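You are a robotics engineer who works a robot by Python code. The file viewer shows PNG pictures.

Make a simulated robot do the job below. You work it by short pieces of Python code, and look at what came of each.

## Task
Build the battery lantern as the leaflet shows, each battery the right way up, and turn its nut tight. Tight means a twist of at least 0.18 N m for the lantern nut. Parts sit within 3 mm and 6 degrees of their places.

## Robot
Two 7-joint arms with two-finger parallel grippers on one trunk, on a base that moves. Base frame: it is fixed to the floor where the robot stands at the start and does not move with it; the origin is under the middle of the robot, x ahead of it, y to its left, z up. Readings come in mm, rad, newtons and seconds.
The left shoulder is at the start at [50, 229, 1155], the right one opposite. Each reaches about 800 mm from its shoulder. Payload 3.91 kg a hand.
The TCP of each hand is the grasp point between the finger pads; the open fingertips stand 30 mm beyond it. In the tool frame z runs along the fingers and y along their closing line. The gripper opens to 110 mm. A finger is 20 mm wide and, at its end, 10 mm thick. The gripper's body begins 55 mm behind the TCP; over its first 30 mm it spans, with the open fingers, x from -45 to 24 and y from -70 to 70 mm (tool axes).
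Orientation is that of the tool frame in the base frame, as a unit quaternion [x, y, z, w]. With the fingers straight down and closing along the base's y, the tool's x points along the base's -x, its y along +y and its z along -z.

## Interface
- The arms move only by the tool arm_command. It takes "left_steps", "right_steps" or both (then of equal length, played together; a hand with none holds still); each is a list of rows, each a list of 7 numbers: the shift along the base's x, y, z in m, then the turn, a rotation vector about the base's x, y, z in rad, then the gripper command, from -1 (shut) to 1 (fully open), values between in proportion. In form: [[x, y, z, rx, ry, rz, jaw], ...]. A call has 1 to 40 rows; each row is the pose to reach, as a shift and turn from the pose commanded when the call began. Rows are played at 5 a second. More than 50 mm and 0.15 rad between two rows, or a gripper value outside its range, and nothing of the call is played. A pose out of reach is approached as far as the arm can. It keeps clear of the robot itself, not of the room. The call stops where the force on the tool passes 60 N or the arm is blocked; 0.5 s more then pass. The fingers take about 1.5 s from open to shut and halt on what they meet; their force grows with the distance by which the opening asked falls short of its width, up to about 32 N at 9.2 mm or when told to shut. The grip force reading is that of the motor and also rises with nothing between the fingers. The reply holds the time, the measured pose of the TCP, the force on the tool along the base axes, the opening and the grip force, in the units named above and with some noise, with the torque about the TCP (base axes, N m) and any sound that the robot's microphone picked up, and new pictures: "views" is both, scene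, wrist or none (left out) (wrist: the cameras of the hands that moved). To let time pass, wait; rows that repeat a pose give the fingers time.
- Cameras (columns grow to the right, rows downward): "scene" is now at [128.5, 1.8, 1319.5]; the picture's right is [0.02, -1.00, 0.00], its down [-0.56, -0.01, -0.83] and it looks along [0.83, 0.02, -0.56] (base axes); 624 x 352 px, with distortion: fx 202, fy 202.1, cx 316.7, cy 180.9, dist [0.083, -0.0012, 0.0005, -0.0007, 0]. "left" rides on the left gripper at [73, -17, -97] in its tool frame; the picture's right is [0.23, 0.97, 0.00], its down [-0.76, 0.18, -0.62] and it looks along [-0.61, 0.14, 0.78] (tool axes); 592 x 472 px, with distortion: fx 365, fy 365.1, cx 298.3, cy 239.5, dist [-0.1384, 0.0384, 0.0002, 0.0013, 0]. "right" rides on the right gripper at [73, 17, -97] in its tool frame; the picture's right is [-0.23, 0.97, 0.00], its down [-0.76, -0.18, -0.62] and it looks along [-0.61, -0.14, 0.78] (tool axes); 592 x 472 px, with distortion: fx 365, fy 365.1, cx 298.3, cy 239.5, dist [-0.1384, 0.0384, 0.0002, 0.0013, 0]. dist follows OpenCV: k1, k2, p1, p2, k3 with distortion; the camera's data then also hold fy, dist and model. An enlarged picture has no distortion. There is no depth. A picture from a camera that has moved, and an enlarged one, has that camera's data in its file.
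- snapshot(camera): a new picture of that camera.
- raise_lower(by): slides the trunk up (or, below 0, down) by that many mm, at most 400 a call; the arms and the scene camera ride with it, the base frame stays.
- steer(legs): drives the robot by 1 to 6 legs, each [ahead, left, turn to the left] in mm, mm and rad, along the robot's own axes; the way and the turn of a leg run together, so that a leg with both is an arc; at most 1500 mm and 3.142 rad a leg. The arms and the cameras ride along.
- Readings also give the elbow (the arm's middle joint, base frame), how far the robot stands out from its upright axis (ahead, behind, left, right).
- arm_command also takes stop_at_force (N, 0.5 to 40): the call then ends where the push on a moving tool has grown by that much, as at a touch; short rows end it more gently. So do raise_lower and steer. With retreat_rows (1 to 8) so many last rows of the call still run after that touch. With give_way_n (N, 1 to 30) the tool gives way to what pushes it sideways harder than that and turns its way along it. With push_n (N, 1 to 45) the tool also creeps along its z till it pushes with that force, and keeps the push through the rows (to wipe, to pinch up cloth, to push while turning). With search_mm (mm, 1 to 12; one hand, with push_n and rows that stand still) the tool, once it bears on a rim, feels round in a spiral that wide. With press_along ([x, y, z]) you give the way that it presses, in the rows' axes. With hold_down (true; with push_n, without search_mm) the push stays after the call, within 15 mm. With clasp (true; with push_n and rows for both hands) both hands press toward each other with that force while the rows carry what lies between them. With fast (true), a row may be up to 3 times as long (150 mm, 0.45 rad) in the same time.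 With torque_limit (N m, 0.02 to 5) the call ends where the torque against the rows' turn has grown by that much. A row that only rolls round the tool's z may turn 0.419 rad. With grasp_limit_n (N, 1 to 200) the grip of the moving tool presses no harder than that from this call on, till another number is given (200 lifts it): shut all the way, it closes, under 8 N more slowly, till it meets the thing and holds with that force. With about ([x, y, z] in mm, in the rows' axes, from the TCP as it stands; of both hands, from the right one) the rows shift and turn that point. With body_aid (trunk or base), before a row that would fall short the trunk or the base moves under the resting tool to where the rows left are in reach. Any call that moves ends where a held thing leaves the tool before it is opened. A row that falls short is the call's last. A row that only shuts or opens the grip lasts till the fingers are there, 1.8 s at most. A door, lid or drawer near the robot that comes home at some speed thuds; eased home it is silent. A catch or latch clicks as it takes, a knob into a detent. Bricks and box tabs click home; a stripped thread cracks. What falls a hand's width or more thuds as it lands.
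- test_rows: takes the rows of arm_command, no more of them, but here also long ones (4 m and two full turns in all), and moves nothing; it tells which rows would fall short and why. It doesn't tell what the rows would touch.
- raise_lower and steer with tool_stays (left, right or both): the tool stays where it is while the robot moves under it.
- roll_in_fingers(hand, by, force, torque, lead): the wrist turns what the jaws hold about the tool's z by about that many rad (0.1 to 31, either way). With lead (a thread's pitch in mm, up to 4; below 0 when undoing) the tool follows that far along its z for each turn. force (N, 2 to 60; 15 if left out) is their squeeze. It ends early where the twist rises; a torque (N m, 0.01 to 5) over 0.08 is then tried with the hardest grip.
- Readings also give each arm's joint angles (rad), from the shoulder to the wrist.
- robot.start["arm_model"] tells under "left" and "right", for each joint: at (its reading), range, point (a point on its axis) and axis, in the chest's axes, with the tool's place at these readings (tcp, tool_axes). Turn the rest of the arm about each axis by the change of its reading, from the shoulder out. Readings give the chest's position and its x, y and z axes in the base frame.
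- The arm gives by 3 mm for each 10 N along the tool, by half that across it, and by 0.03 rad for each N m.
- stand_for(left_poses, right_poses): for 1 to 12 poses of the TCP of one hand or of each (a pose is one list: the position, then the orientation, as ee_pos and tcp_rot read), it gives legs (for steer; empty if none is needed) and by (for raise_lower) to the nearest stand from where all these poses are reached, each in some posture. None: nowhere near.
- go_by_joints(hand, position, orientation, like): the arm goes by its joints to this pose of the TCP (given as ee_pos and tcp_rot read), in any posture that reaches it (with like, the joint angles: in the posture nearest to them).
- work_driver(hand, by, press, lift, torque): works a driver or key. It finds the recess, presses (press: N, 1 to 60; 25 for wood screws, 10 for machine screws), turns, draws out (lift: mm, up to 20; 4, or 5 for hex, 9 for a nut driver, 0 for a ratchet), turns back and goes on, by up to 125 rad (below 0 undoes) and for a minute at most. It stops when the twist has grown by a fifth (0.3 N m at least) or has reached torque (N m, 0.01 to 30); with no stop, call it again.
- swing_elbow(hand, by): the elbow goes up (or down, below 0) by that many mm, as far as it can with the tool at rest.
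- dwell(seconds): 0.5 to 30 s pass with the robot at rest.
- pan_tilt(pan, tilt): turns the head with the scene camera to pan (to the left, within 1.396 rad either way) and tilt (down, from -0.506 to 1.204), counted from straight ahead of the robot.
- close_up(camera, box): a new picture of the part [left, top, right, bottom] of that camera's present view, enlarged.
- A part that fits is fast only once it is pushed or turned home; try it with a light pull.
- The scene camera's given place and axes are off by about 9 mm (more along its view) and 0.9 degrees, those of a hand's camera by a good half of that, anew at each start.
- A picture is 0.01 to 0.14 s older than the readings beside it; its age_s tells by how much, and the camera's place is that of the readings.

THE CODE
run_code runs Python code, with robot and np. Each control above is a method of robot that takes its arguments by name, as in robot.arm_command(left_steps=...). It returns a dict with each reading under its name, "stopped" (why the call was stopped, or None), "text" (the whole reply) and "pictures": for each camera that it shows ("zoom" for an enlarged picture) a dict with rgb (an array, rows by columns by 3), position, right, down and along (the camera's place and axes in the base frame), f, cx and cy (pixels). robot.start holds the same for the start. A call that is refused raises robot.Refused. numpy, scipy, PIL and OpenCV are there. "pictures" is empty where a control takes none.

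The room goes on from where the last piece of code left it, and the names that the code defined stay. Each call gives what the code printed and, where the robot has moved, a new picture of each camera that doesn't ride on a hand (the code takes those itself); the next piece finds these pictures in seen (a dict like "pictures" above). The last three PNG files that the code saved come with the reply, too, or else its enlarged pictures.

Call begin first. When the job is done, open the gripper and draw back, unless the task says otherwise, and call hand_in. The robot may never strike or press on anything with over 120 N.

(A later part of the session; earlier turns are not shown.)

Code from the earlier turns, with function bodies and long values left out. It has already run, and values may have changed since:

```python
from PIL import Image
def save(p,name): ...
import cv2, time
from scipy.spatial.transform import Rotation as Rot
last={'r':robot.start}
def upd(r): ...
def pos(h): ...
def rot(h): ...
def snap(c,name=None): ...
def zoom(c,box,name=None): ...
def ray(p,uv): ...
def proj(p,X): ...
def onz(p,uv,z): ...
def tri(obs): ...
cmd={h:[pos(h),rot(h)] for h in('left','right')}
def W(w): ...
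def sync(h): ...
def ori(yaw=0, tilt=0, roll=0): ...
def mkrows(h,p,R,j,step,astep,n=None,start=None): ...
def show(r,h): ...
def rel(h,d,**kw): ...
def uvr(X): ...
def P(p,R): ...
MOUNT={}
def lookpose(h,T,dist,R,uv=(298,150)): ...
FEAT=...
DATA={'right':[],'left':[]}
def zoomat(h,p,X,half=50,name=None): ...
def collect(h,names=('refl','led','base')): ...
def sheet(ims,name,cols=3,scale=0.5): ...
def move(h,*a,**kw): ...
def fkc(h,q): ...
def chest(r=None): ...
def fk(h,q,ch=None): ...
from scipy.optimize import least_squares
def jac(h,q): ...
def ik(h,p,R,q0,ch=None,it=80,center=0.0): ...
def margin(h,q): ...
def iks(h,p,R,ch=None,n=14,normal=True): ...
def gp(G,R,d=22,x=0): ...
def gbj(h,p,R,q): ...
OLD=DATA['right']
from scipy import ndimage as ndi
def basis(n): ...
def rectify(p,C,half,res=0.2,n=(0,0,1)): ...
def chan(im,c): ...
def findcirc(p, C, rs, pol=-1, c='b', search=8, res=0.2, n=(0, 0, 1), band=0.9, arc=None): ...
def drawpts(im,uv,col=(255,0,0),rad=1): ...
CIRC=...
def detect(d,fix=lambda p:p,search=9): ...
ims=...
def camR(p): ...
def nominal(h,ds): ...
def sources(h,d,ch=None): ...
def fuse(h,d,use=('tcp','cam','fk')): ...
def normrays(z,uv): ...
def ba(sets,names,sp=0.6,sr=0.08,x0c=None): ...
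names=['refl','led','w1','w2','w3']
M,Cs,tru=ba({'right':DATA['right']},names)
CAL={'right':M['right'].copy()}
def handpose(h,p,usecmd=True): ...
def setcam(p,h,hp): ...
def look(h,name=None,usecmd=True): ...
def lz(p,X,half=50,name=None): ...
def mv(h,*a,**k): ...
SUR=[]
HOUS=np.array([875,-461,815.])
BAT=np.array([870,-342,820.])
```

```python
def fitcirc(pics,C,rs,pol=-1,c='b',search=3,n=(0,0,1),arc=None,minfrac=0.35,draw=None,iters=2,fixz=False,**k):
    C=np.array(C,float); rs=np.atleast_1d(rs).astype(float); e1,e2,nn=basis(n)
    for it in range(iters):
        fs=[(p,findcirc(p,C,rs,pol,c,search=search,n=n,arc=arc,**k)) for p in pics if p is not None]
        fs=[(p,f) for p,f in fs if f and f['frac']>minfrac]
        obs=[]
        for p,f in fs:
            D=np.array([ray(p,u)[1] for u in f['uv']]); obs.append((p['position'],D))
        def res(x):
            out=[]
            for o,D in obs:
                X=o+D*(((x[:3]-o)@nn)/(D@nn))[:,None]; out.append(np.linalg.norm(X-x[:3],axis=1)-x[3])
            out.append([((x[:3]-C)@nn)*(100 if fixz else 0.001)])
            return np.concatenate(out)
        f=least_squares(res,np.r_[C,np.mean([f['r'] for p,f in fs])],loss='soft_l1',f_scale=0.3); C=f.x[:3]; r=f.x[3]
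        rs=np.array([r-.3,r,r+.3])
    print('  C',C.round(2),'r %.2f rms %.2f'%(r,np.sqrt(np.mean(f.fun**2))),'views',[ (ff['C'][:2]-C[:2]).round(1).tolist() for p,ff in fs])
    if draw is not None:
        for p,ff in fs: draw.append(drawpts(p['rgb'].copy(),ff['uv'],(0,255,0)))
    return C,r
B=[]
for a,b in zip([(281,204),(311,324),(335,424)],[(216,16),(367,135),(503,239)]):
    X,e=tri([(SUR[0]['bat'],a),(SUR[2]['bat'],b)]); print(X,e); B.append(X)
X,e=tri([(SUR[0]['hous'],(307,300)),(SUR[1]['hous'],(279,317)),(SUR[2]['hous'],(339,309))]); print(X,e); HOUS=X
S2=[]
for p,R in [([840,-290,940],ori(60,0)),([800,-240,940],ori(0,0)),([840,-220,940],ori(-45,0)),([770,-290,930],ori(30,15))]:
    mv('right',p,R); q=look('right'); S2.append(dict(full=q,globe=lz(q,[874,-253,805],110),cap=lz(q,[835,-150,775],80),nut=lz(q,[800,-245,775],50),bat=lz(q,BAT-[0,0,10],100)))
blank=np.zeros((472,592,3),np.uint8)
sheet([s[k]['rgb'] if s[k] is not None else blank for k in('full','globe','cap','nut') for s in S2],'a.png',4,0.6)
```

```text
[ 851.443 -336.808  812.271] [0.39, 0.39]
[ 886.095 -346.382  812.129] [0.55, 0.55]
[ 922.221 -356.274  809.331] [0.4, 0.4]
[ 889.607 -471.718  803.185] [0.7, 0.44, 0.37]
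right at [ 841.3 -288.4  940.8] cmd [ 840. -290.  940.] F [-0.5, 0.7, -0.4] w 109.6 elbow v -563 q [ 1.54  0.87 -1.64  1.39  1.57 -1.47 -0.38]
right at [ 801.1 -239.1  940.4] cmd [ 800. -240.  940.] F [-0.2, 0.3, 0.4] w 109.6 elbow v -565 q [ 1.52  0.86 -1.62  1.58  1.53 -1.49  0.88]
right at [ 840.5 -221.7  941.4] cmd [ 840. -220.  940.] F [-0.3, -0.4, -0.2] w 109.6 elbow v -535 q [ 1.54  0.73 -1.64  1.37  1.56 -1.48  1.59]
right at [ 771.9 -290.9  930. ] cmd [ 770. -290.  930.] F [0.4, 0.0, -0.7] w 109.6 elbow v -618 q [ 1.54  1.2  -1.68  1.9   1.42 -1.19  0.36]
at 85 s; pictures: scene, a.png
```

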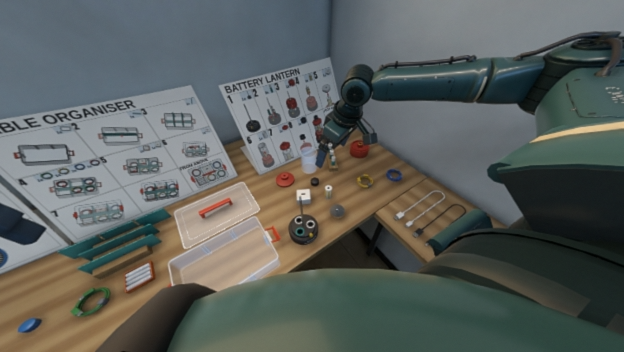

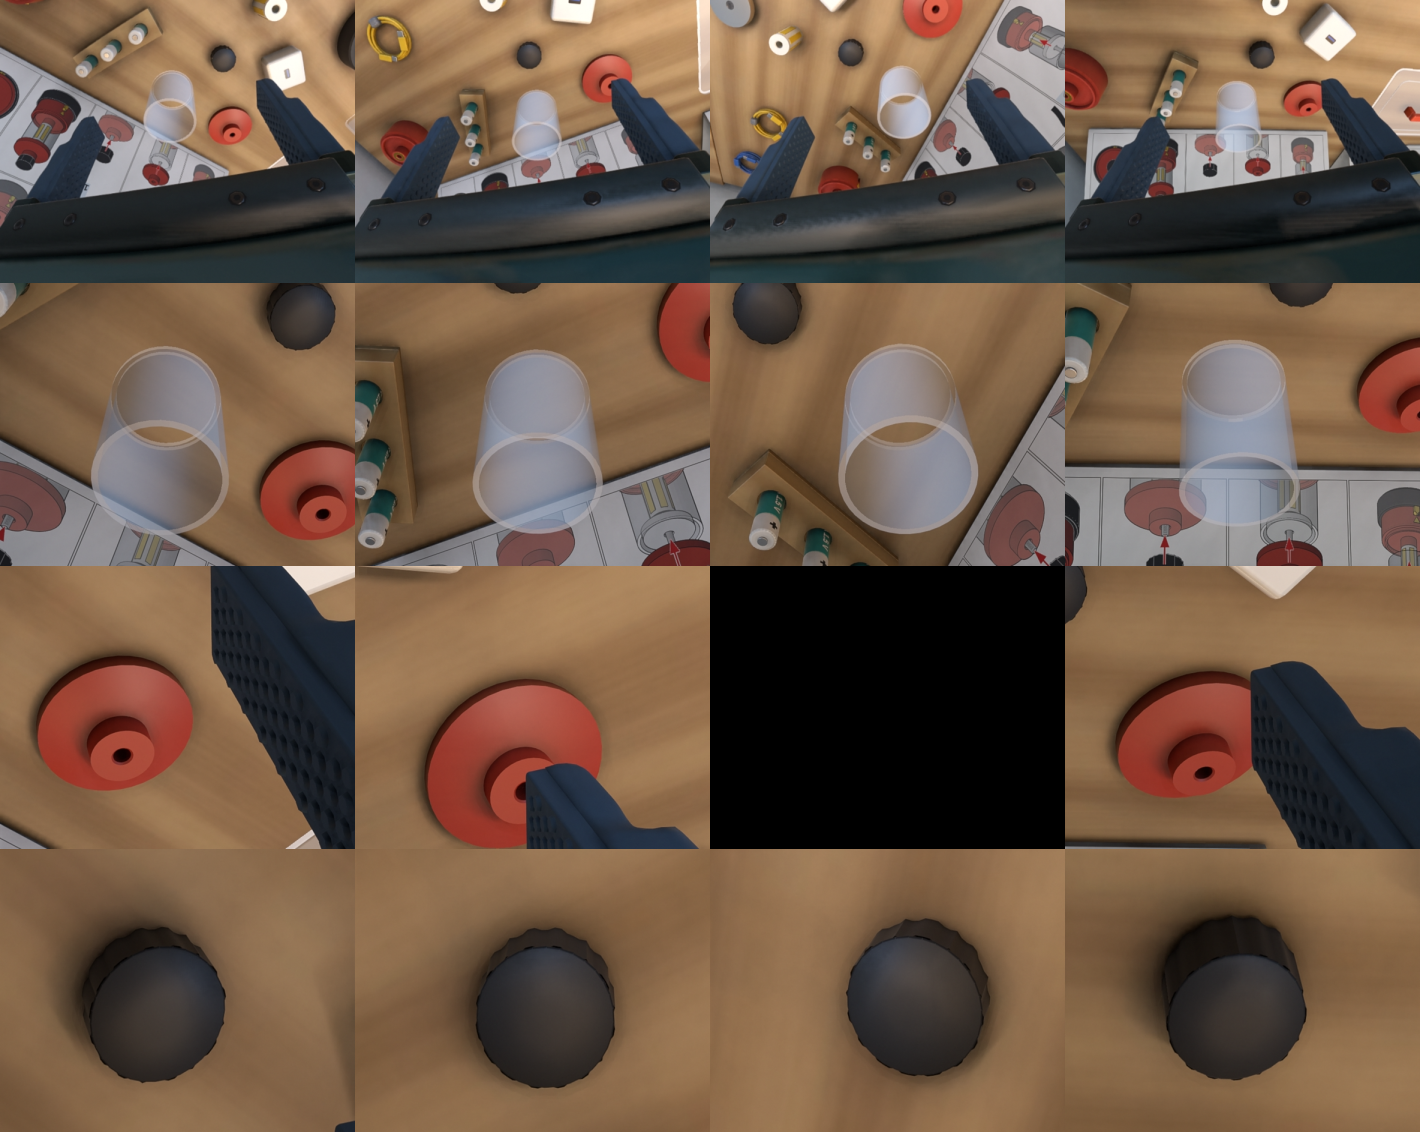

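```python
def S(u,v,ox,oy,s=0.6): return ((u-ox)/s,(v-oy)/s)
gt,e=tri([(S2[0]['globe'],S(160,477,0,283)),(S2[1]['globe'],S(538,483,355,283)),(S2[2]['globe'],S(908,474,710,283)),(S2[3]['globe'],S(1239,489,1065,283))]); print(gt,e)
gb,e=tri([(S2[0]['globe'],S(166,397,0,283)),(S2[1]['globe'],S(537,395,355,283)),(S2[2]['globe'],S(902,396,710,283)),(S2[3]['globe'],S(1234,380,1065,283))]); print(gb,e)
ct,e=tri([(S2[0]['cap'],S(122,755,0,566)),(S2[3]['cap'],S(1204,772,1065,566)),(S2[2]['full'],S(935,9,710,0))]); print(ct,e)
nt,e=tri([(S2[0]['nut'],S(157,1014,0,849)),(S2[1]['nut'],S(545,1017,355,849)),(S2[2]['nut'],S(915,1006,710,849)),(S2[3]['nut'],S(1236,1017,1065,849))]); print(nt,e)
dr=[]
print('globe top'); GT=fitcirc([s['globe'] for s in S2],gt,np.arange(26,30,.4),-1,'b',draw=dr)
print('globe bot'); GB=fitcirc([s['globe'] for s in S2],gb,np.arange(26,30,.4),-1,'b',draw=dr)
print('nut'); NT=fitcirc([s['nut'] for s in S2],nt,np.arange(11,15,.3),0,'l',draw=dr)
print('hous hub'); HT=fitcirc([s['hous'] for s in SUR],HOUS,np.arange(7,9.5,.3),-1,'g',draw=dr)
BT=[]
for b in B:
    print('bat'); BT.append(fitcirc([s['bat'] for s in SUR+S2],b,np.arange(2.2,3.3,.2),1,'b',search=2,draw=None,band=0.5))
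sheet(dr,'a.png',4,0.55)
```

```text
[ 884.101 -253.486  834.375] [0.36, 0.07, 0.75, 0.79]
[ 884.37  -253.24   754.853] [0.43, 0.75, 0.62, 0.77]
[ 859.147 -152.512  783.327] [0.33, 0.05, 0.28]
[ 804.739 -244.321  773.517] [0.16, 0.34, 0.18, 0.27]
globe top
  C [ 883.83 -253.61  838.7 ] r 28.86 rms 0.16 views [[0.2, 0.2], [-0.1, -0.1], [-0.2, 0.1], [0.1, -0.2]]
globe bot
  C [ 883.9  -253.59  760.31] r 26.63 rms 0.35 views [[0.7, 0.5], [-0.1, -0.1], [0.1, -0.2], [0.0, -0.1]]
nut
  C [ 804.98 -244.44  775.57] r 14.53 rms 0.21 views [[0.3, 0.3], [-0.1, -0.1], [0.0, -0.0], [-0.1, -0.1]]
hous hub
  C [ 889.39 -471.57  805.74] r 9.11 rms 0.44 views [[-0.1, 0.9], [0.2, -0.4], [-0.1, -0.1]]
bat
  C [ 851.73 -336.51  812.31] r 2.99 rms 0.71 views [[0.4, -0.0], [-2.3, 2.1], [-0.1, -1.1], [0.2, 0.4], [-0.3, -0.2], [-0.2, 0.2], [0.0, -0.1]]
bat
  C [ 886.36 -346.36  812.24] r 3.03 rms 0.46 views [[0.3, 0.1], [1.0, -0.7], [-0.3, -0.6], [0.1, 0.5], [-0.3, -0.1], [-0.3, 0.4], [-0.1, -0.1]]
bat
  C [ 920.8  -355.86  812.57] r 3.05 rms 0.55 views [[0.4, -0.1], [1.2, -1.0], [-0.1, -0.8], [0.2, 0.3], [-0.2, -0.3], [-0.2, 0.3], [1.7, 0.3]]
at 85 s; pictures: a.png
```

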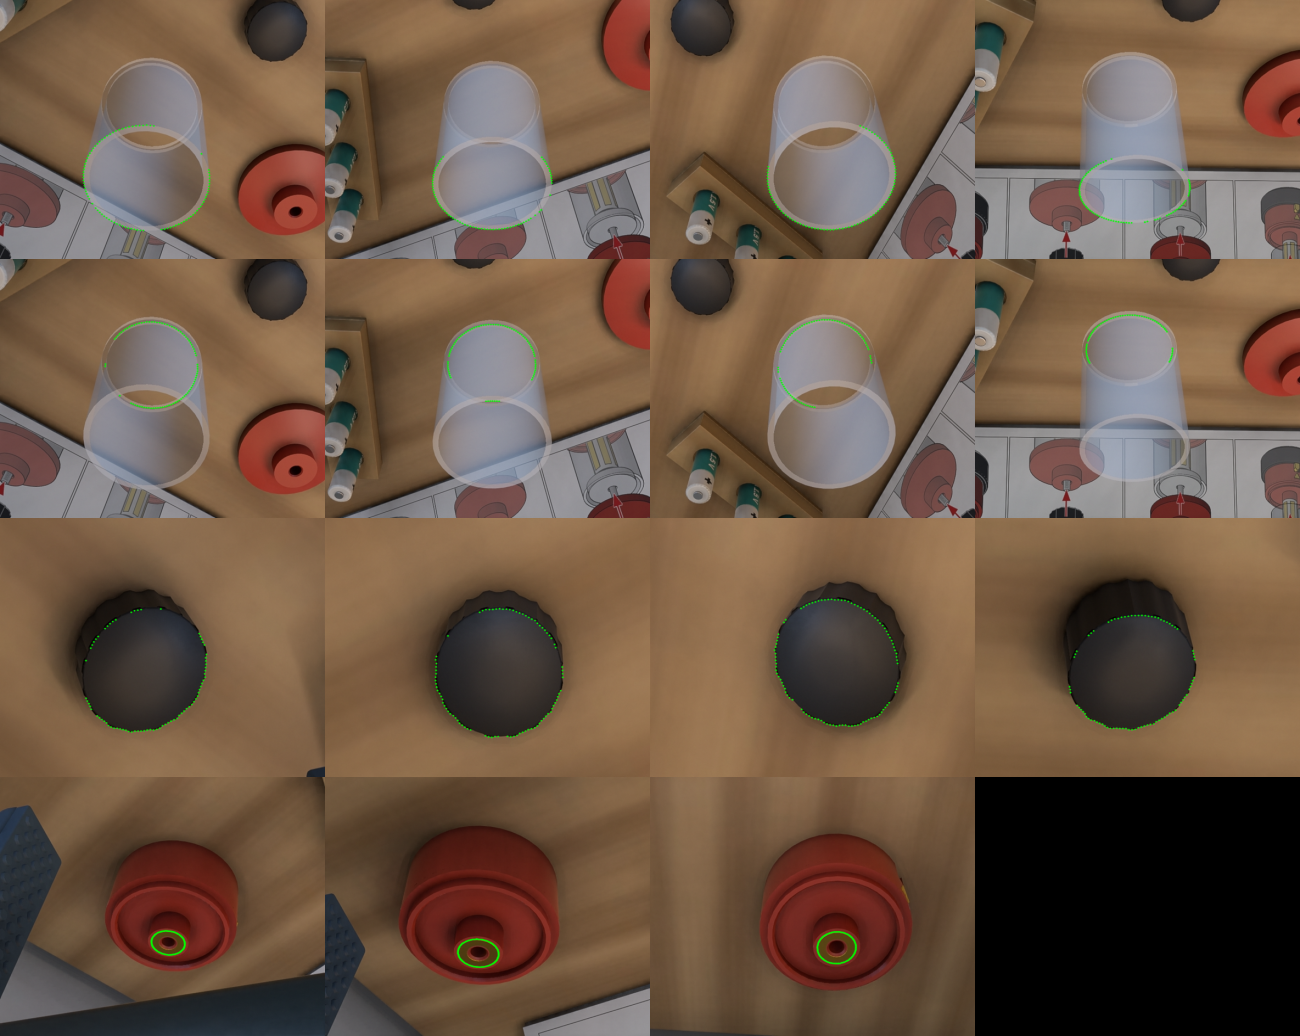

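```python
mv('right',[760,-420,950],ori(0,15))
DATA['left']=[]
mv('left',[600,60,1040],ori(-30,0))
for yaw,tilt,p in [(-30,0,[630,-130,1000]),(-70,0,[660,-130,1000]),(-115,0,[700,-130,1000]),(-150,0,[720,-160,1000]),(-90,-18,[660,-170,1000]),(-20,-20,[680,-160,1000]),(15,0,[630,-170,1000]),(-30,25,[560,-110,960]),(-70,25,[620,-40,950])]:
    R=ori(yaw,tilt)
    r=mv('left',p,R); collect('left')
sheet([d['full']['rgb'] for d in DATA['left']],'a.png',3,0.7)
```

```text
right at [ 761.  -420.4  951.2] cmd [ 760. -420.  950.] F [0.3, 0.3, -0.7] w 109.6 elbow v -639 q [ 1.53  1.46 -1.62  1.86  1.4  -1.26  0.58]
left at [ 601.    58.4 1040.8] cmd [ 600.   60. 1040.] F [0.4, 0.1, 0.1] w 110.3 elbow v 243 q [ 1.82  0.48 -1.6   2.03  1.81 -1.55  0.87]
left at [ 630.2 -130.2  999.2] cmd [ 630. -130. 1000.] F [-0.4, 0.0, 0.1] w 110.3 elbow v 47 q [ 1.74 -0.15 -1.65  1.5   1.75 -1.48  0.95]
left at [ 660.6 -131.7  999.9] cmd [ 660. -130. 1000.] F [-0.2, -0.5, 0.2] w 110.3 elbow v 42 q [ 1.71 -0.16 -1.64  1.37  1.73 -1.51  0.15]
left at [ 699.5 -129.5  999.9] cmd [ 700. -130. 1000.] F [0.6, -0.2, -0.5] w 110.3 elbow v 33 q [ 1.66 -0.21 -1.6   1.19  1.67 -1.56 -0.77]
left at [ 718.3 -159.2  999.1] cmd [ 720. -160. 1000.] F [0.0, -0.2, -0.6] w 110.3 elbow v -8 q [ 1.64 -0.35 -1.59  0.94  1.65 -1.58 -1.48]
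!!! SHORT, resynced ['left hand out of reach, approached as far as the arm can: row 6 (row 6: joint 2 at its end (1 is at the shoulder); short by 8.0 mm and 0.105 rad)']
left at [ 689.4 -165.  1001.4] cmd [ 689.4 -165.  1001.4] F [0.0, -0.2, -0.2] w 110.3 elbow v -26 q [ 1.67 -0.42 -1.63  0.99  1.62 -1.68 -0.84]
!!! SHORT, resynced ['left hand out of reach, approached as far as the arm can: row 1 (row 1: joint 2 at its end (1 is at the shoulder); short by 1.0 mm and 0.07 rad)']
left at [ 691.3 -162.6  999.8] cmd [ 691.3 -162.6  999.8] F [-0.4, 2.1, -0.5] w 110.3 elbow v -26 q [ 1.64 -0.41 -1.59  0.99  1.57 -1.71 -0.81]
left at [ 628.2 -170.2  999.5] cmd [ 630. -170. 1000.] F [-0.1, 0.3, -0.1] w 110.3 elbow v 11 q [ 1.63 -0.27 -1.56  1.35  1.63 -1.58  1.74]
left at [ 559.9 -109.   959.2] cmd [ 560. -110.  960.] F [0.2, -0.1, 1.1] w 110.3 elbow v 91 q [ 1.67 -0.01 -1.76  2.12  1.11 -1.32  1.55]
left at [618.  -41.9 948.8] cmd [620. -40. 950.] F [0.5, -0.9, -0.4] w 110.3 elbow v 209 q [ 1.69  0.38 -1.84  2.05  1.42 -0.9   0.36]
at 111 s; pictures: scene, a.png
```

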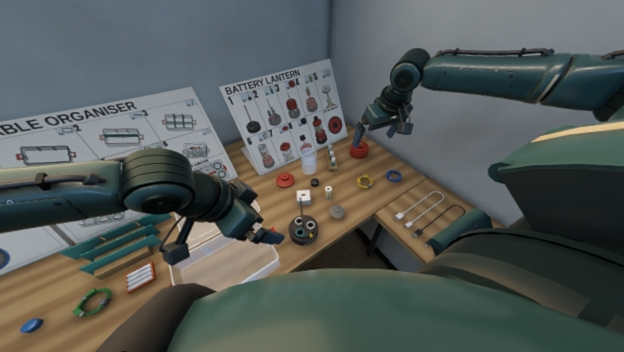

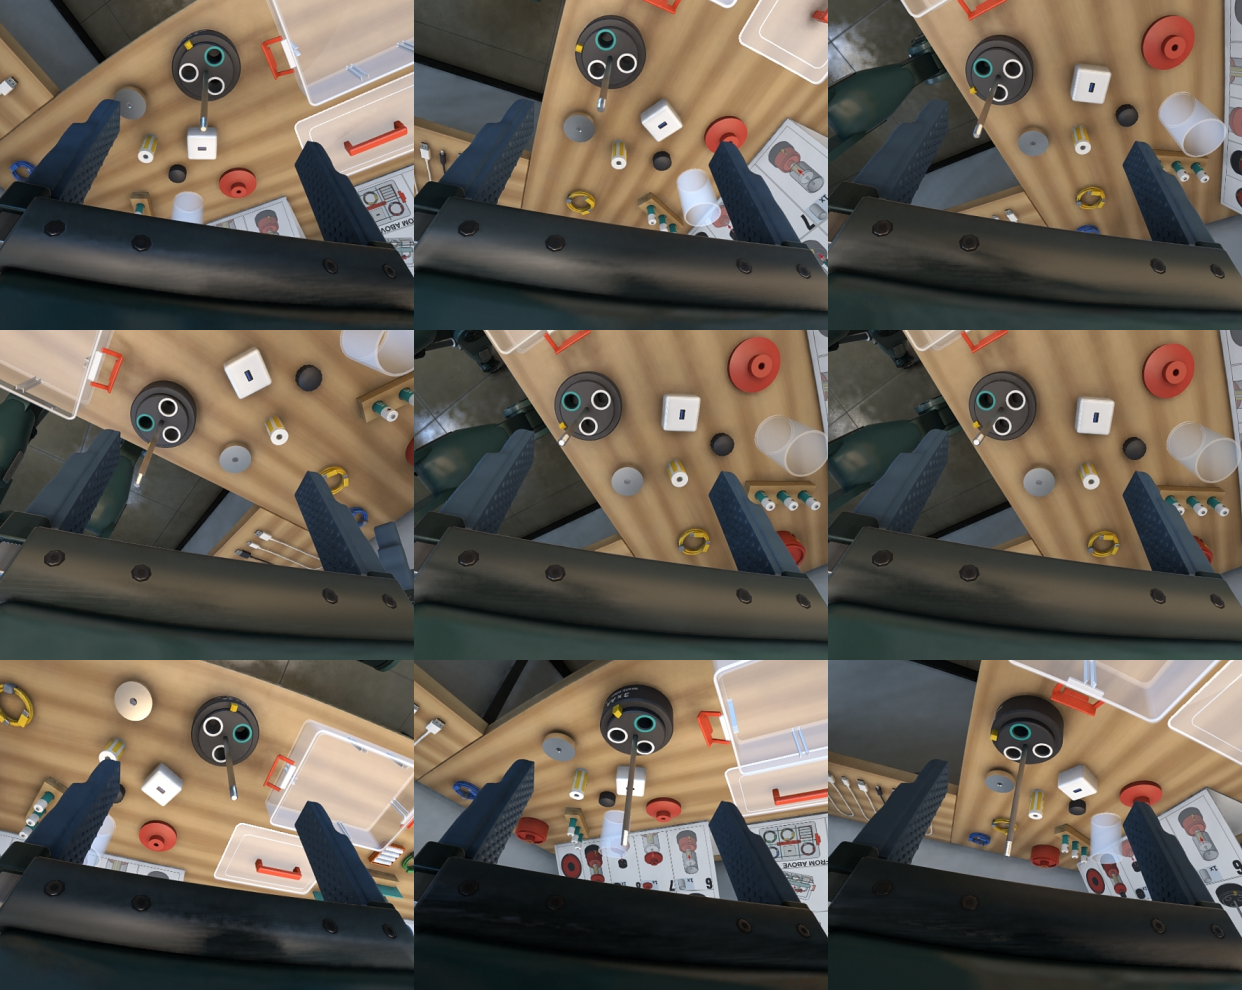

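```python
for yaw,tilt,p in [(-35,25,[580,-110,880]),(-10,40,[565,-150,860])]:
    r=mv('left',p,ori(yaw,tilt)); collect('left')
MOUNT['left']=nominal('left',DATA['left']); print(MOUNT['left'][0],MOUNT['left'][1].as_matrix()); MOUNT['left'][0]=np.array([73,-17,-97.])
ims=[]
for i,d in enumerate(DATA['left']):
    o=detect(d,search=10); ims+=list(o.values())
    print(i,' '.join(f"{n}:{f['C'][:2].round(1)} r{f['r']:.1f} {f['frac']:.2f}" for n,f in d['det'].items()))
sheet(ims,'a.png',7,0.33)
M,Cs,tru=ba({'right':DATA['right'],'left':DATA['left']},names)
```

```text
left at [ 578.7 -109.2  880.1] cmd [ 580. -110.  880.] F [0.6, 0.4, 0.1] w 110.3 elbow v 103 q [ 1.47  0.02 -1.89  2.01  0.89 -1.22  1.4 ]
left at [ 564.4 -149.8  859.9] cmd [ 565. -150.  860.] F [-0.3, -0.9, 0.7] w 110.3 elbow v 20 q [ 1.3  -0.25 -1.98  1.89  0.56 -1.61  1.98]
[ 73.759 -17.424 -95.978] [[ 0.228 -0.762 -0.607]
 [ 0.974  0.178  0.142]
 [ 0.    -0.623  0.782]]
0 refl:[ 665.1 -254.4] r22.6 0.74 led:[ 735.1 -256.8] r10.8 1.00 w1:[ 642.9 -159.5] r11.4 1.00 w2:[ 667.6 -134.5] r11.4 0.78 w3:[ 633.6 -125.7] r11.3 1.00
1 refl:[ 665.8 -257.2] r22.7 0.84 led:[ 736.  -259.7] r10.8 1.00 w1:[ 643.3 -162.4] r11.4 0.78 w2:[ 668.  -137.4] r11.4 1.00 w3:[ 633.9 -128.6] r11.4 1.00
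2 refl:[ 666.3 -261.7] r22.7 0.96 led:[ 736.5 -264.4] r10.9 1.00 w1:[ 643.7 -166.7] r11.4 0.70 w2:[ 668.3 -141.8] r11.4 1.00 w3:[ 634.3 -132.9] r11.3 1.00
3 refl:[ 664.  -261.6] r22.6 1.00 led:[ 733.9 -264.4] r10.8 1.00 w1:[ 641.9 -166.6] r11.3 1.00 w2:[ 666.5 -141.8] r11.3 1.00 w3:[ 632.6 -132.8] r11.2 1.00
4 refl:[ 665.8 -260.8] r22.7 1.00 led:[ 735.9 -263.6] r10.9 0.97 w1:[ 643.2 -165.8] r11.4 0.86 w2:[ 667.8 -140.9] r11.4 1.00 w3:[ 633.8 -132. ] r11.3 1.00
5 refl:[ 666.6 -259.5] r22.6 1.00 led:[ 736.6 -262.3] r10.8 0.97 w1:[ 644.2 -164.6] r11.4 0.82 w2:[ 668.7 -139.7] r11.4 1.00 w3:[ 634.8 -130.9] r11.3 1.00
6 refl:[ 661.7 -253.8] r22.8 1.00 led:[ 732.1 -256.4] r10.9 0.59 w1:[ 639.4 -158.3] r11.4 1.00 w2:[ 664.1 -133.3] r11.4 0.63 w3:[ 630.  -124.3] r11.4 1.00
7 refl:[ 664.7 -255.5] r22.7 0.91 led:[ 734.7 -257.7] r10.8 1.00 w1:[ 642.6 -160.5] r11.4 1.00 w2:[ 667.4 -135.3] r11.4 0.78 w3:[ 633.4 -126.6] r11.4 1.00
8 refl:[ 665.6 -256.7] r22.8 0.88 led:[ 735.4 -258.9] r10.8 1.00 w1:[ 643.2 -162.2] r11.4 0.82 w2:[ 668.  -137.3] r11.4 1.00 w3:[ 634.  -128.5] r11.4 1.00
9 refl:[ 664.7 -255.1] r22.4 0.72 led:[ 734.  -257.2] r10.8 1.00 w1:[ 642.5 -160.6] r11.4 1.00 w2:[ 667.2 -135.4] r11.4 0.88 w3:[ 633.3 -126.7] r11.4 1.00
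10 refl:[ 659.3 -251.8] r22.1 0.68 led:[ 724.3 -252.8] r10.4 1.00 w1:[ 636.9 -158.7] r11.1 1.00 w2:[ 660.8 -134.1] r11.1 0.80 w3:[ 628.  -125.5] r11.1 1.00
rms 0.37107242431217446
right mount [-1.411  4.304 -2.007  0.097 -0.07   0.307] sd [0.474 0.313 0.952 0.033 0.035 0.079]
left mount [ 3.226 -3.818 -1.569  0.15  -0.323  0.078] sd [0.509 0.364 0.981 0.035 0.032 0.077]
refl [ 662.197 -259.342  777.598   22.921] sd [0.212 0.261 0.532 0.069]
led [ 733.141 -262.077  805.539   10.978] sd [0.247 0.275 0.523 0.033]
w1 [ 639.664 -163.35   797.827   11.518] sd [0.23  0.209 0.524 0.035]
w2 [ 664.545 -138.131  797.795   11.518] sd [0.206 0.25  0.524 0.035]
w3 [ 630.23  -129.174  797.836   11.44 ] sd [0.259 0.275 0.524 0.035]
view pert rms [0.348 0.446 0.392 0.025 0.031 0.026]
tcp mean [-0.03  -0.075  0.398 -0.004  0.001 -0.006] sd [0.69  0.602 0.512 0.055 0.058 0.073]
cam mean [-0.038 -0.263 -0.757 -0.001 -0.005 -0.005] sd [0.667 0.81  0.752 0.039 0.045 0.056]
fk mean [ 0.046  0.344  0.351  0.012 -0.008  0.017] sd [0.685 0.787 0.686 0.042 0.049 0.05 ]
cmd mean [ 0.282 -0.059  0.295  0.056 -0.002 -0.001] sd [0.824 0.632 0.807 0.135 0.159 0.117]
at 115 s; pictures: scene, a.png
```

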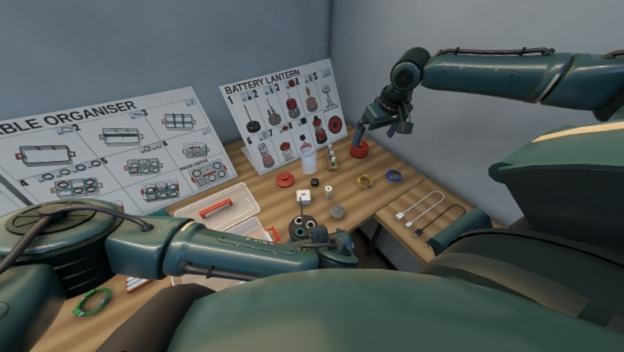

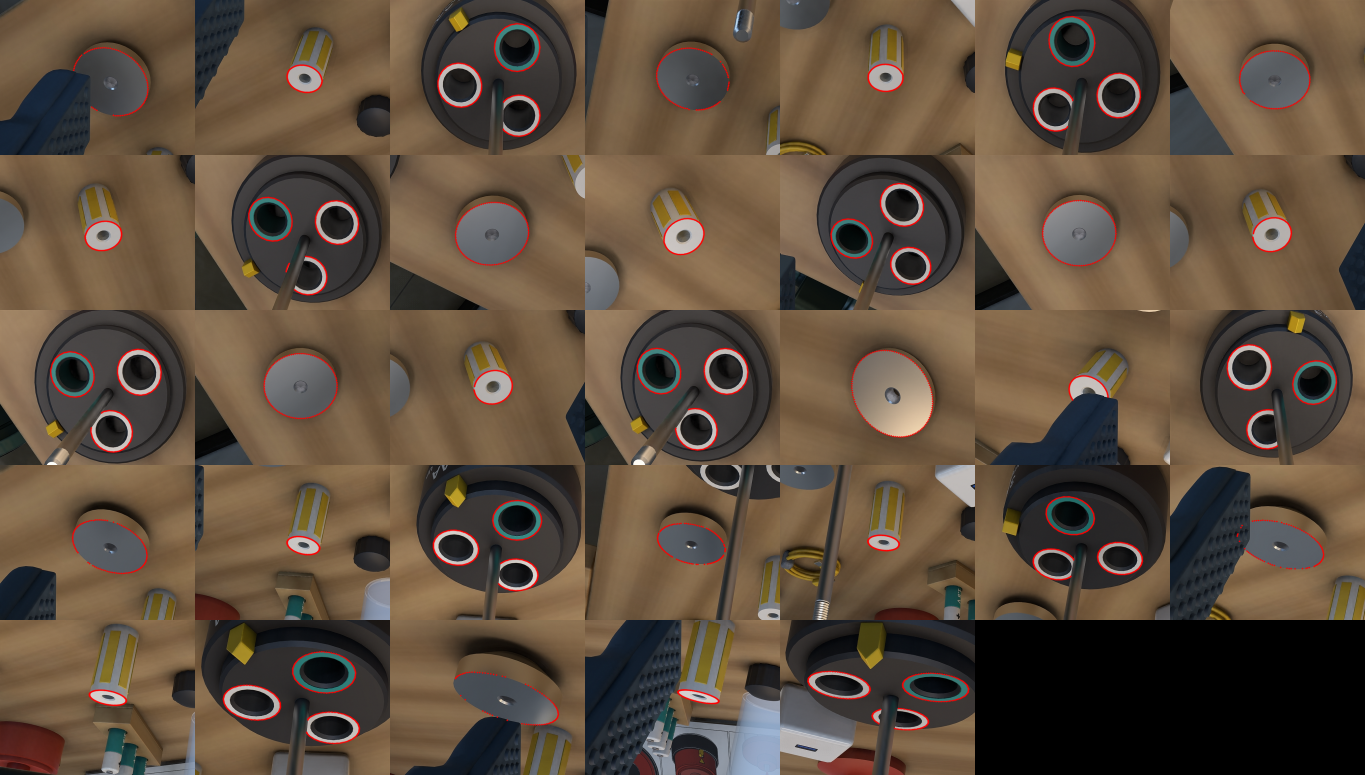

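```python
CAL={h:M[h].copy() for h in M}
for n in names: FEAT[n]=Cs[n][:3].copy()
BC=np.mean([FEAT[k] for k in('w1','w2','w3')],0); print('base centre',BC,[np.linalg.norm(FEAT[k]-BC) for k in('w1','w2','w3')])
def circ(C,r,n=(0,0,1),N=72):
    e1,e2,_=basis(n); t=np.linspace(0,2*np.pi,N,endpoint=False)
    return np.array(C,float)+r*(np.cos(t)[:,None]*e1+np.sin(t)[:,None]*e2)
def overlay(p,sets,name=None):
    im=p['rgb'].copy(); cols=[(0,255,0),(255,0,255),(0,255,255),(255,255,0),(255,128,0),(255,255,255)]
    for i,X in enumerate(sets): drawpts(im,proj(p,X),cols[i%6])
    if name: Image.fromarray(im).save(name)
    return im
def tipcorners(p,w):
    P_,R=p['hp']; return np.array([P_+R.apply([x,s*w/2,z]) for x in(-10,10) for s in(-1,1) for z in (30,20,10,0)])
q=look('left')
zb=lz(q,BC-[20,0,15],110)
ims=[zb['rgb'],overlay(zb,[circ([*BC[:2],759],43),circ([*BC[:2],797.8],33),circ([*BC[:2],789],43)])]
for h in('left','right'):
    q=look(h); P_,R=q['hp']
    for s in(-1,1):
        z=lz(q,P_+R.apply([0,s*55,20]),60); ims.append(overlay(z,[tipcorners(q,110)]))
sheet(ims,'a.png',2,1)
```

```text
base centre [ 644.813 -143.552  797.82 ] [np.float64(20.456801631143872), np.float64(20.463048456544847), np.float64(20.478578566256214)]
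at 115 s; pictures: a.png
```

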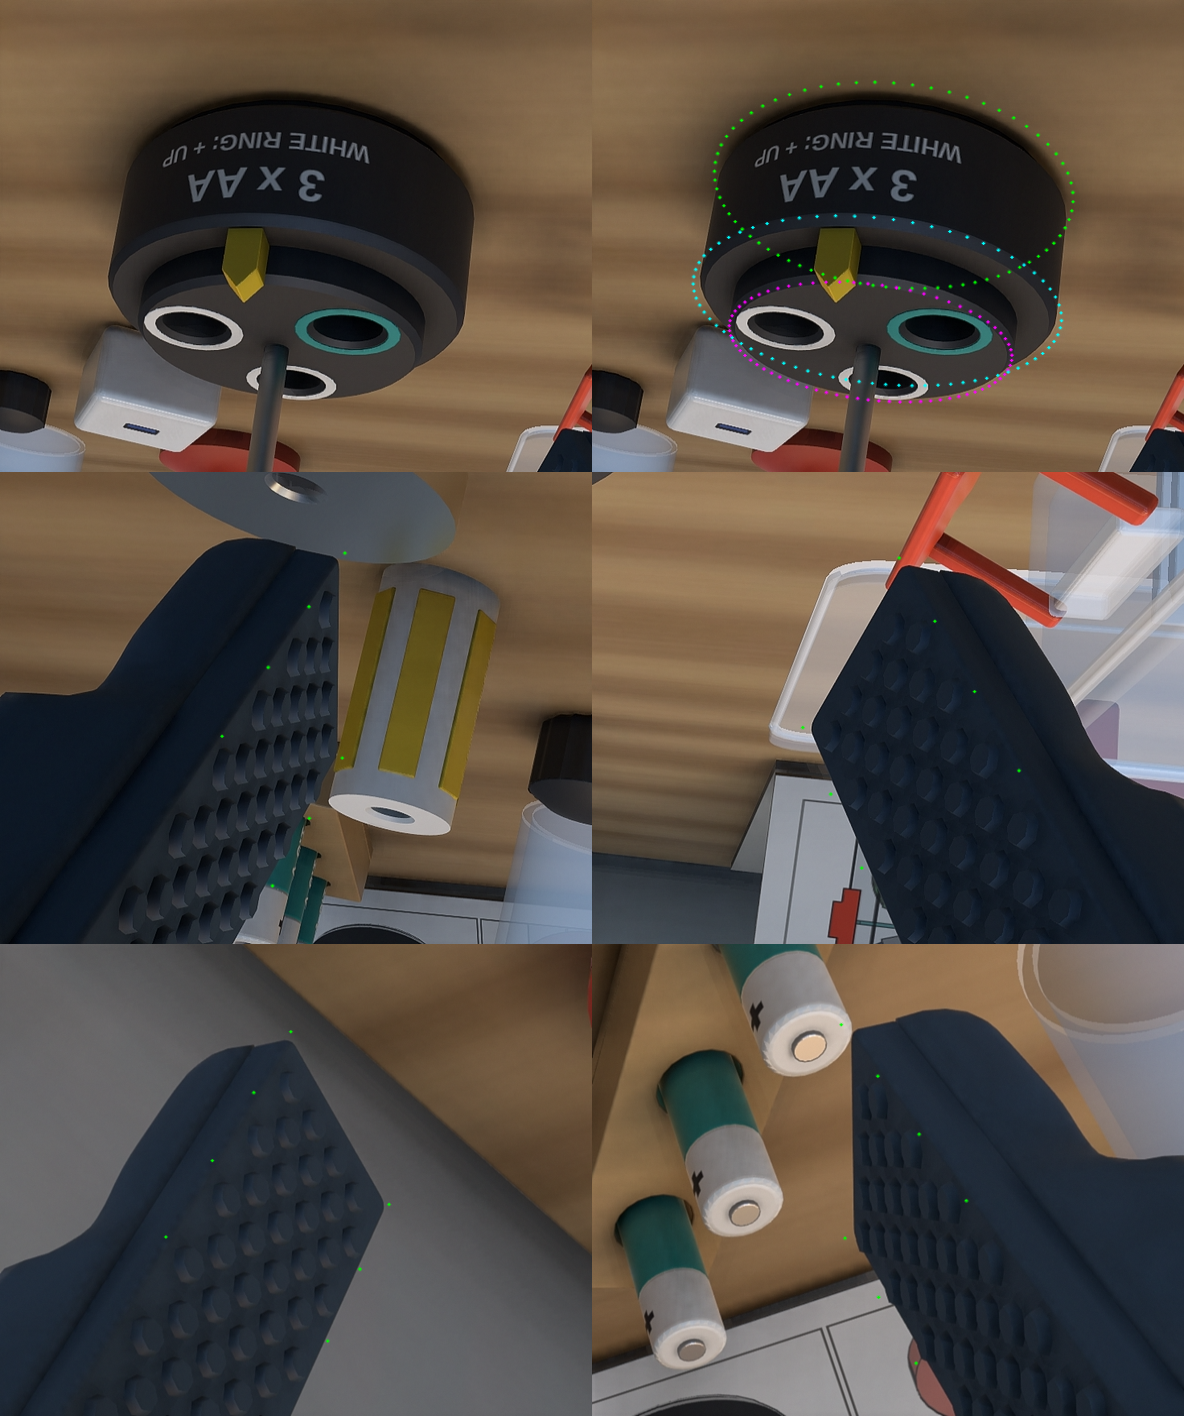

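```python
for uv in [(170,267),(400,275)]: X=onz(SUR[2]['full'],uv,759); print('wall',X,uvr(X))
def axis_z(p,uv,C):
    o,d=ray(p,uv); t=((np.array(C[:2])-o[:2])@d[:2])/(d[:2]@d[:2]); X=o+t*d; return X
nR=len(DATA['right'])
pl7=setcam(DATA['left'][7]['full'],'left',tru[nR+7]); print('rod tip',axis_z(pl7,(301,263),BC))
pl0=setcam(DATA['left'][0]['full'],'left',tru[nR+0]); print('rod tip',axis_z(pl0,(291,184),BC))
mv('left',[520,-60,930],ori(-35,30))
BATS=[np.array(b) for b in([851.7,-336.5,812.5],[886.3,-346.2,812.5],[920.9,-355.9,812.5])]
Rb=ori(-15.6,30)
G=BATS[0]-[0,0,7.5]
mv('right',gp(G+[0,0,35],Rb),Rb,w=34)
q=look('right'); z=lz(q,G,70)
ims=[q['rgb'],overlay(z,[circ(BATS[0]-[0,0,1.5],7.1),circ(BATS[0],2.7),circ(BATS[0]-[0,0,32],7.1)])]
sheet(ims,'a.png',2,1)
```

```text
wall [ 776.718 -605.92   759.   ] [ 644.412 -745.091]
wall [1006.444 -548.699  759.   ] [ 880.874 -733.524]
rod tip [ 644.989 -143.075  928.847]
rod tip [ 644.859 -143.423  930.278]
left at [518.2 -58.9 929.4] cmd [520. -60. 930.] F [0.8, 0.4, 0.2] w 110.3 elbow v 139 q [ 1.56  0.14 -1.87  2.4   0.8  -1.37  1.62]
right at [ 841.1 -333.3  858.8] cmd [ 841.105 -333.542  859.053] F [-0.4, -0.5, -0.2] w 33.6 elbow v -598 q [ 1.35  1.07 -1.73  1.71  0.87 -1.05  1.33]
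at 118 s; pictures: scene, a.png
```

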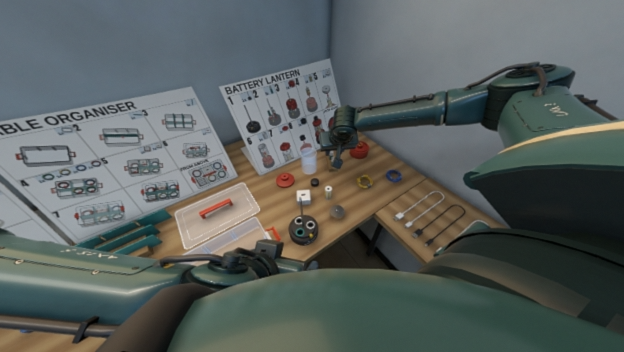

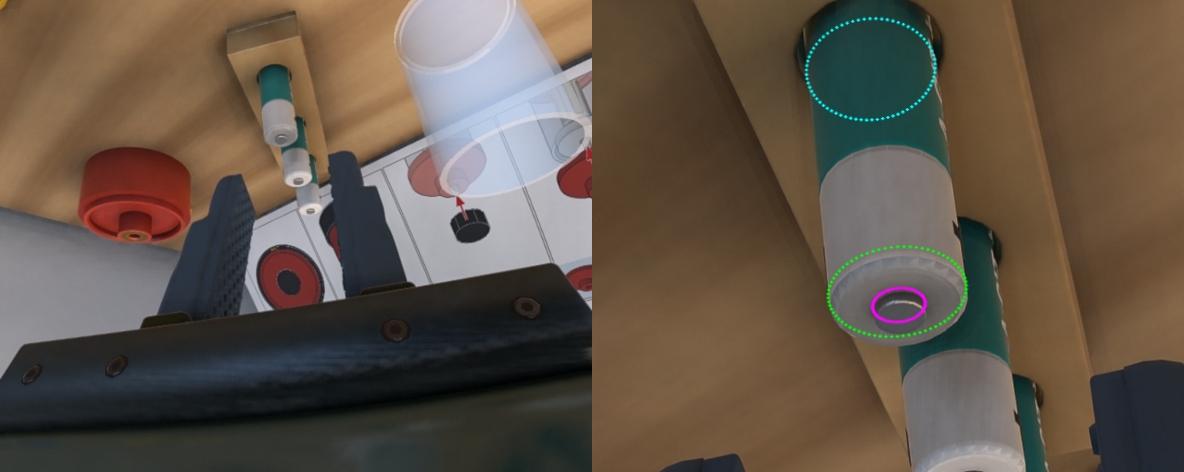

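```python
for b in BATS: b[2]=814.0
G=BATS[0]-[0,0,7.5]
mv('right',gp(G,Rb),Rb,step=12,stop_at_force=8)
q=look('right'); z1=lz(q,G-[0,0,12],80)
r=move('right',w=0,hold=1,grasp_limit_n=25)
q=look('right'); z2=lz(q,G-[0,0,12],80)
sheet([overlay(z,[circ(BATS[0]-[0,0,1.5],7.1),circ(BATS[0],2.7),circ(BATS[0]-[0,0,36],7.1)]) for z in(z1,z2)],'a.png',2,1)
```

```text
right at [ 841.8 -333.3  826.1] cmd [ 841.105 -333.542  825.553] F [-0.8, -0.6, 0.2] w 33.6 elbow v -595 q [ 1.28  1.04 -1.74  1.66  0.81 -0.99  1.37]
t=121.0 right pos [ 840.3 -332.2  826.6] cmd [ 841.105 -333.542  825.553] rot err 0.34 F [-0.4, -0.1, 0.0] T [-0.01, -0.01, 0.01] w 12.9 gf 21.8 elb [547.4, -498.0, 1113.3] stop None
   >> right joints allow a turn about the tool's z of: [1.745, -4.712]
at 121 s; pictures: scene, a.png
```

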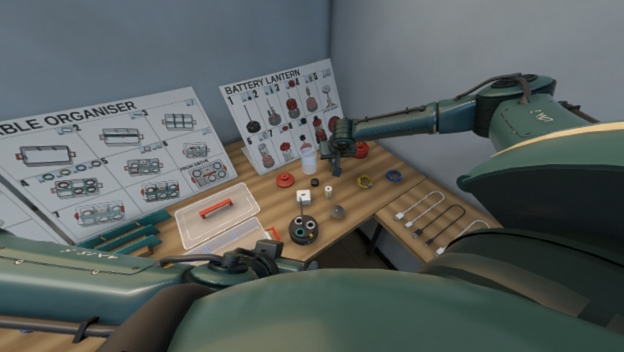

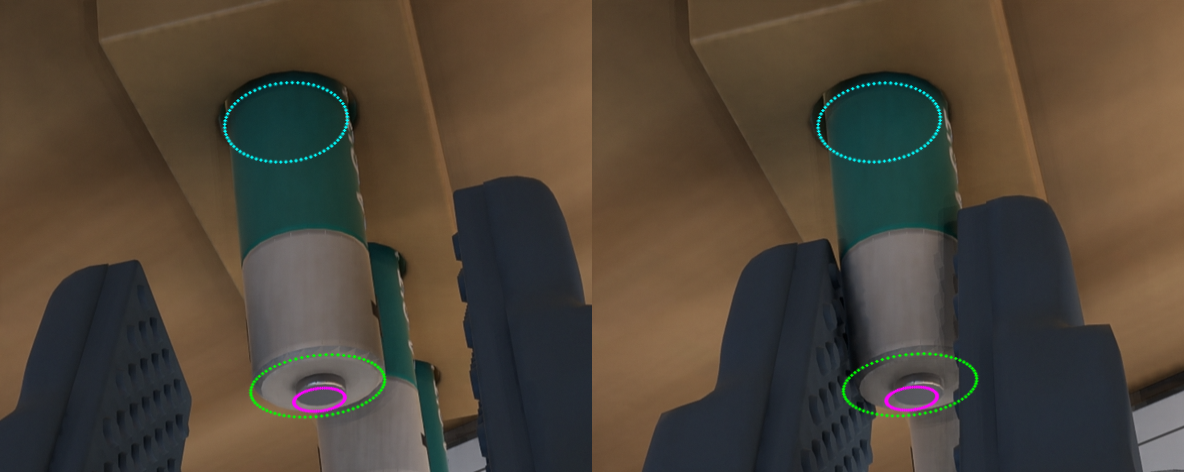

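```python
def toolpt(h,X,hp=None):
    P_,R=hp or cmd[h]; return R.inv().apply(np.array(X,float)-P_)
Gt=np.array([0,0,22.])
r=rel('right',[0,0,30],step=10,stop_at_force=8)
mv('right',cmd['right'][0]+[0,0,65])
R1=ori(75.4,30); W1=FEAT['w1']
mv('right',gp([660,-230,900],R1),R1)
mv('left',[525,-70,880],ori(-35,30))
mv('right',gp([W1[0],W1[1],797.8+43+15],R1),R1,step=20)
qr=look('right'); ql=look('left'); X=[W1[0],W1[1],820]
zr=lz(qr,X,110); zl=lz(ql,X,60)
def batmodel(hp,Gt,ax,top=7.5,L=50.5):
    P_,R=hp; g=P_+R.apply(Gt); a=R.apply(ax); return g+a*top,g+a*(top-L),a
AX=Rb.inv().apply([0,0,1])
t,b,a=batmodel(qr['hp'],Gt,AX); print(t,b,a)
sheet([overlay(z,[circ(t-1.3*a,7.1,a),circ(b,7.1,a),circ(W1,11.5)]) for z in(zr,zl)],'a.png',2,1)
```

```text
t=122.5 right pos [ 842.2 -333.6  855.4] cmd [ 841.105 -333.542  855.553] rot err 0.23 F [0.7, 0.6, -1.1] T [0.02, 0.02, -0.01] w 12.9 gf 21.7 elb [546.7, -502.0, 1121.1] stop None
   >> right joints allow a turn about the tool's z of: [1.745, -4.538]
right at [ 842.  -332.8  920.7] cmd [ 841.105 -333.542  920.553] F [0.0, -0.6, 0.5] w 12.9 elbow v -607 q [ 1.43  1.12 -1.65  1.78  0.96 -1.17  1.25]
right at [ 657.1 -240.7  919.9] cmd [ 657.227 -240.645  919.053] F [0.4, 0.0, -0.4] w 12.9 elbow v -637 q [ 1.34  1.44 -1.65  2.22  1.59 -0.87 -0.46]
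left at [525.3 -70.  880.3] cmd [525. -70. 880.] F [-1.3, 0.5, 0.6] w 110.3 elbow v 127 q [ 1.46  0.09 -2.    2.28  0.64 -1.31  1.64]
right at [ 637.  -173.2  874.3] cmd [ 636.891 -173.995  874.853] F [0.8, -0.3, -0.1] w 12.9 elbow v -620 q [ 1.38  1.22 -1.85  2.27  1.25 -0.74 -0.07]
[ 639.794 -163.68   862.69 ] [ 639.803 -163.642  812.19 ] [-0.    -0.001  1.   ]
at 130 s; pictures: scene, a.png
```

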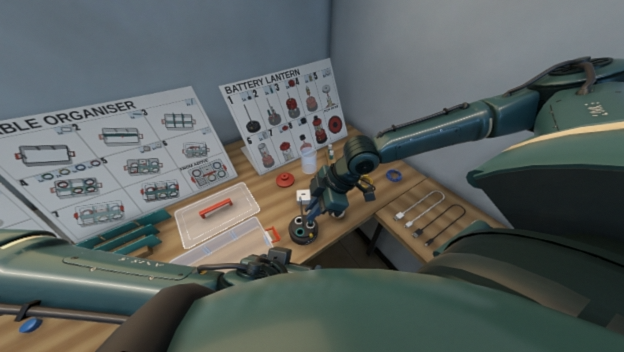

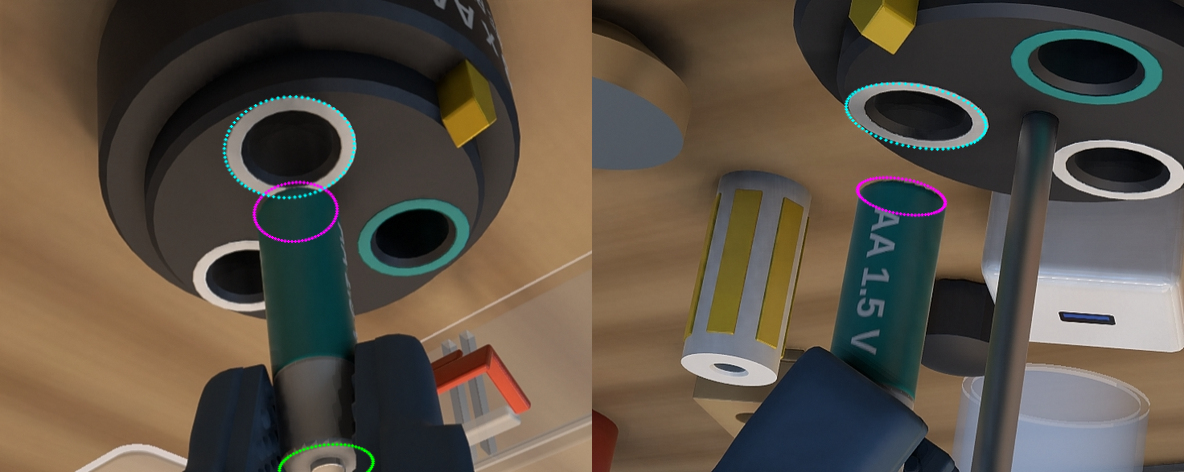

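```python
def both(X,hr=110,hl=60,sets=lambda:[],name='a.png'):
    global qr,ql,zr,zl
    qr=look('right'); ql=look('left'); zr=lz(qr,X,hr); zl=lz(ql,X,hl)
    ims=[overlay(z if z is not None else q,sets()) for z,q in((zr,qr),(zl,ql))]; sheet(ims,name,2,1)
r=move('right',gp([W1[0],W1[1],797.8+43-8],R1),R1,step=4,stop_at_force=4)
if not r['stopped']:
    r=move('right',gp([W1[0],W1[1],812.5],R1),R1,step=3,stop_at_force=4)
r=upd(robot.dwell(seconds=0.6)); show(r,'right')
both([W1[0],W1[1],805])
t,b,a=batmodel(qr['hp'],Gt,AX); print(t,b,a)
```

```text
t=131.2 right pos [ 637.4 -173.6  852.2] cmd [ 636.891 -173.995  851.853] rot err 0.06 F [1.2, -0.4, 0.1] T [-0.02, 0.01, 0.04] w 12.9 gf 22.1 elb [514.8, -531.7, 1125.7] stop None
   >> right joints allow a turn about the tool's z of: [3.142, -3.142]
t=132.9 right pos [ 636.7 -173.7  833.1] cmd [ 636.891 -173.995  831.553] rot err 0.06 F [0.2, 0.7, -0.1] T [0.01, -0.01, -0.02] w 12.9 gf 21.8 elb [518.9, -523.8, 1118.3] stop None
   >> right joints allow a turn about the tool's z of: [3.142, -3.316]
t=133.5 right pos [ 636.9 -173.7  833.3] cmd [ 636.891 -173.995  831.553] rot err 0.06 F [0.1, 0.9, 0.0] T [-0.02, 0.02, 0.0] w 12.9 gf 21.8 elb [518.9, -523.8, 1118.3] stop None
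[ 639.699 -163.503  820.743] [ 639.683 -163.453  770.243] [ 0.    -0.001  1.   ]
at 134 s; pictures: scene, a.png
```

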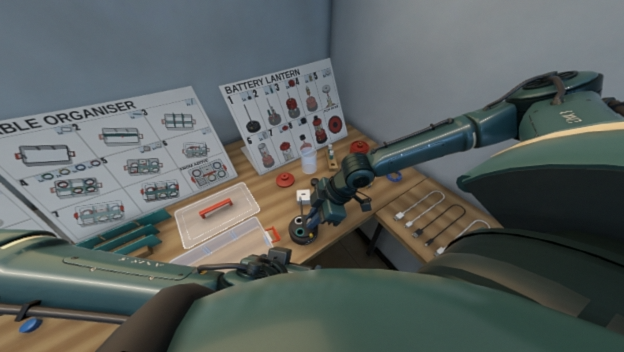

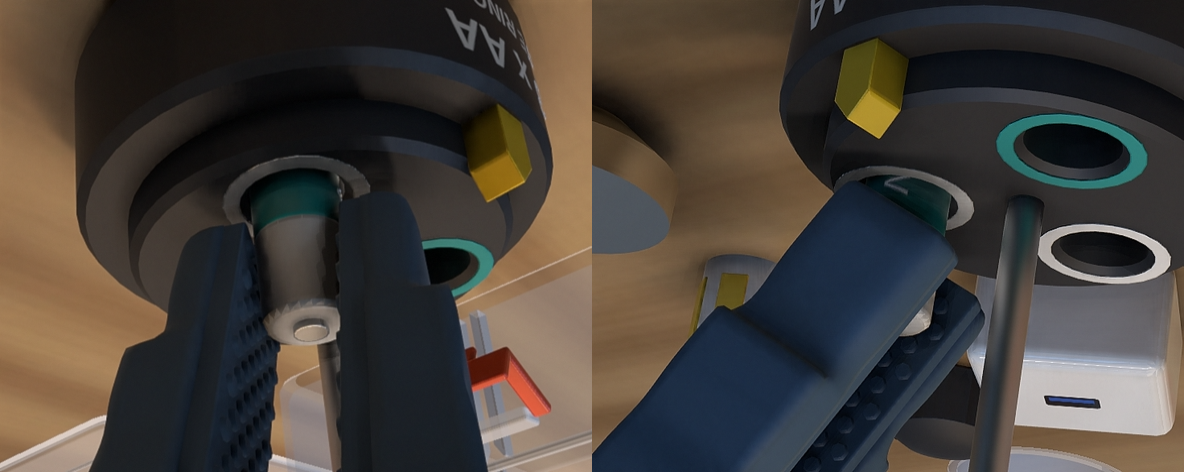

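```python
r=rel('right',[0,0,-1.5],step=1,stop_at_force=3)
r=move('right',w=22,hold=2)
mv('right',cmd['right'][0]+R1.apply([0,0,-15])+[0,0,20],step=12)
both([W1[0],W1[1],805],90,60,lambda:[circ([W1[0],W1[1],818],7.1),circ([W1[0],W1[1],813],7.1)])
```

```text
t=134.3 right pos [ 638.9 -173.1  831.6] cmd [ 636.891 -173.995  830.053] rot err 0.06 F [-0.1, 0.1, -0.4] T [-0.06, 0.01, 0.01] w 12.9 gf 21.8 elb [518.9, -523.8, 1118.3] stop None
   >> right joints allow a turn about the tool's z of: [3.142, -3.316]
t=135.2 right pos [ 638.9 -173.1  831.6] cmd [ 636.891 -173.995  830.053] rot err 0.06 F [-0.7, 0.1, 0.6] T [-0.02, 0.04, 0.01] w 21.7 gf 0.1 elb [518.9, -523.8, 1118.3] stop None
   >> right joints allow a turn about the tool's z of: [3.142, -3.316]
right at [ 634.5 -180.8  864.7] cmd [ 635.    -181.252  863.043] F [0.5, -0.5, 0.1] w 21.7 elbow v -623 q [ 1.34  1.24 -1.84  2.26  1.24 -0.72 -0.1 ]
at 136 s; pictures: scene, a.png
```

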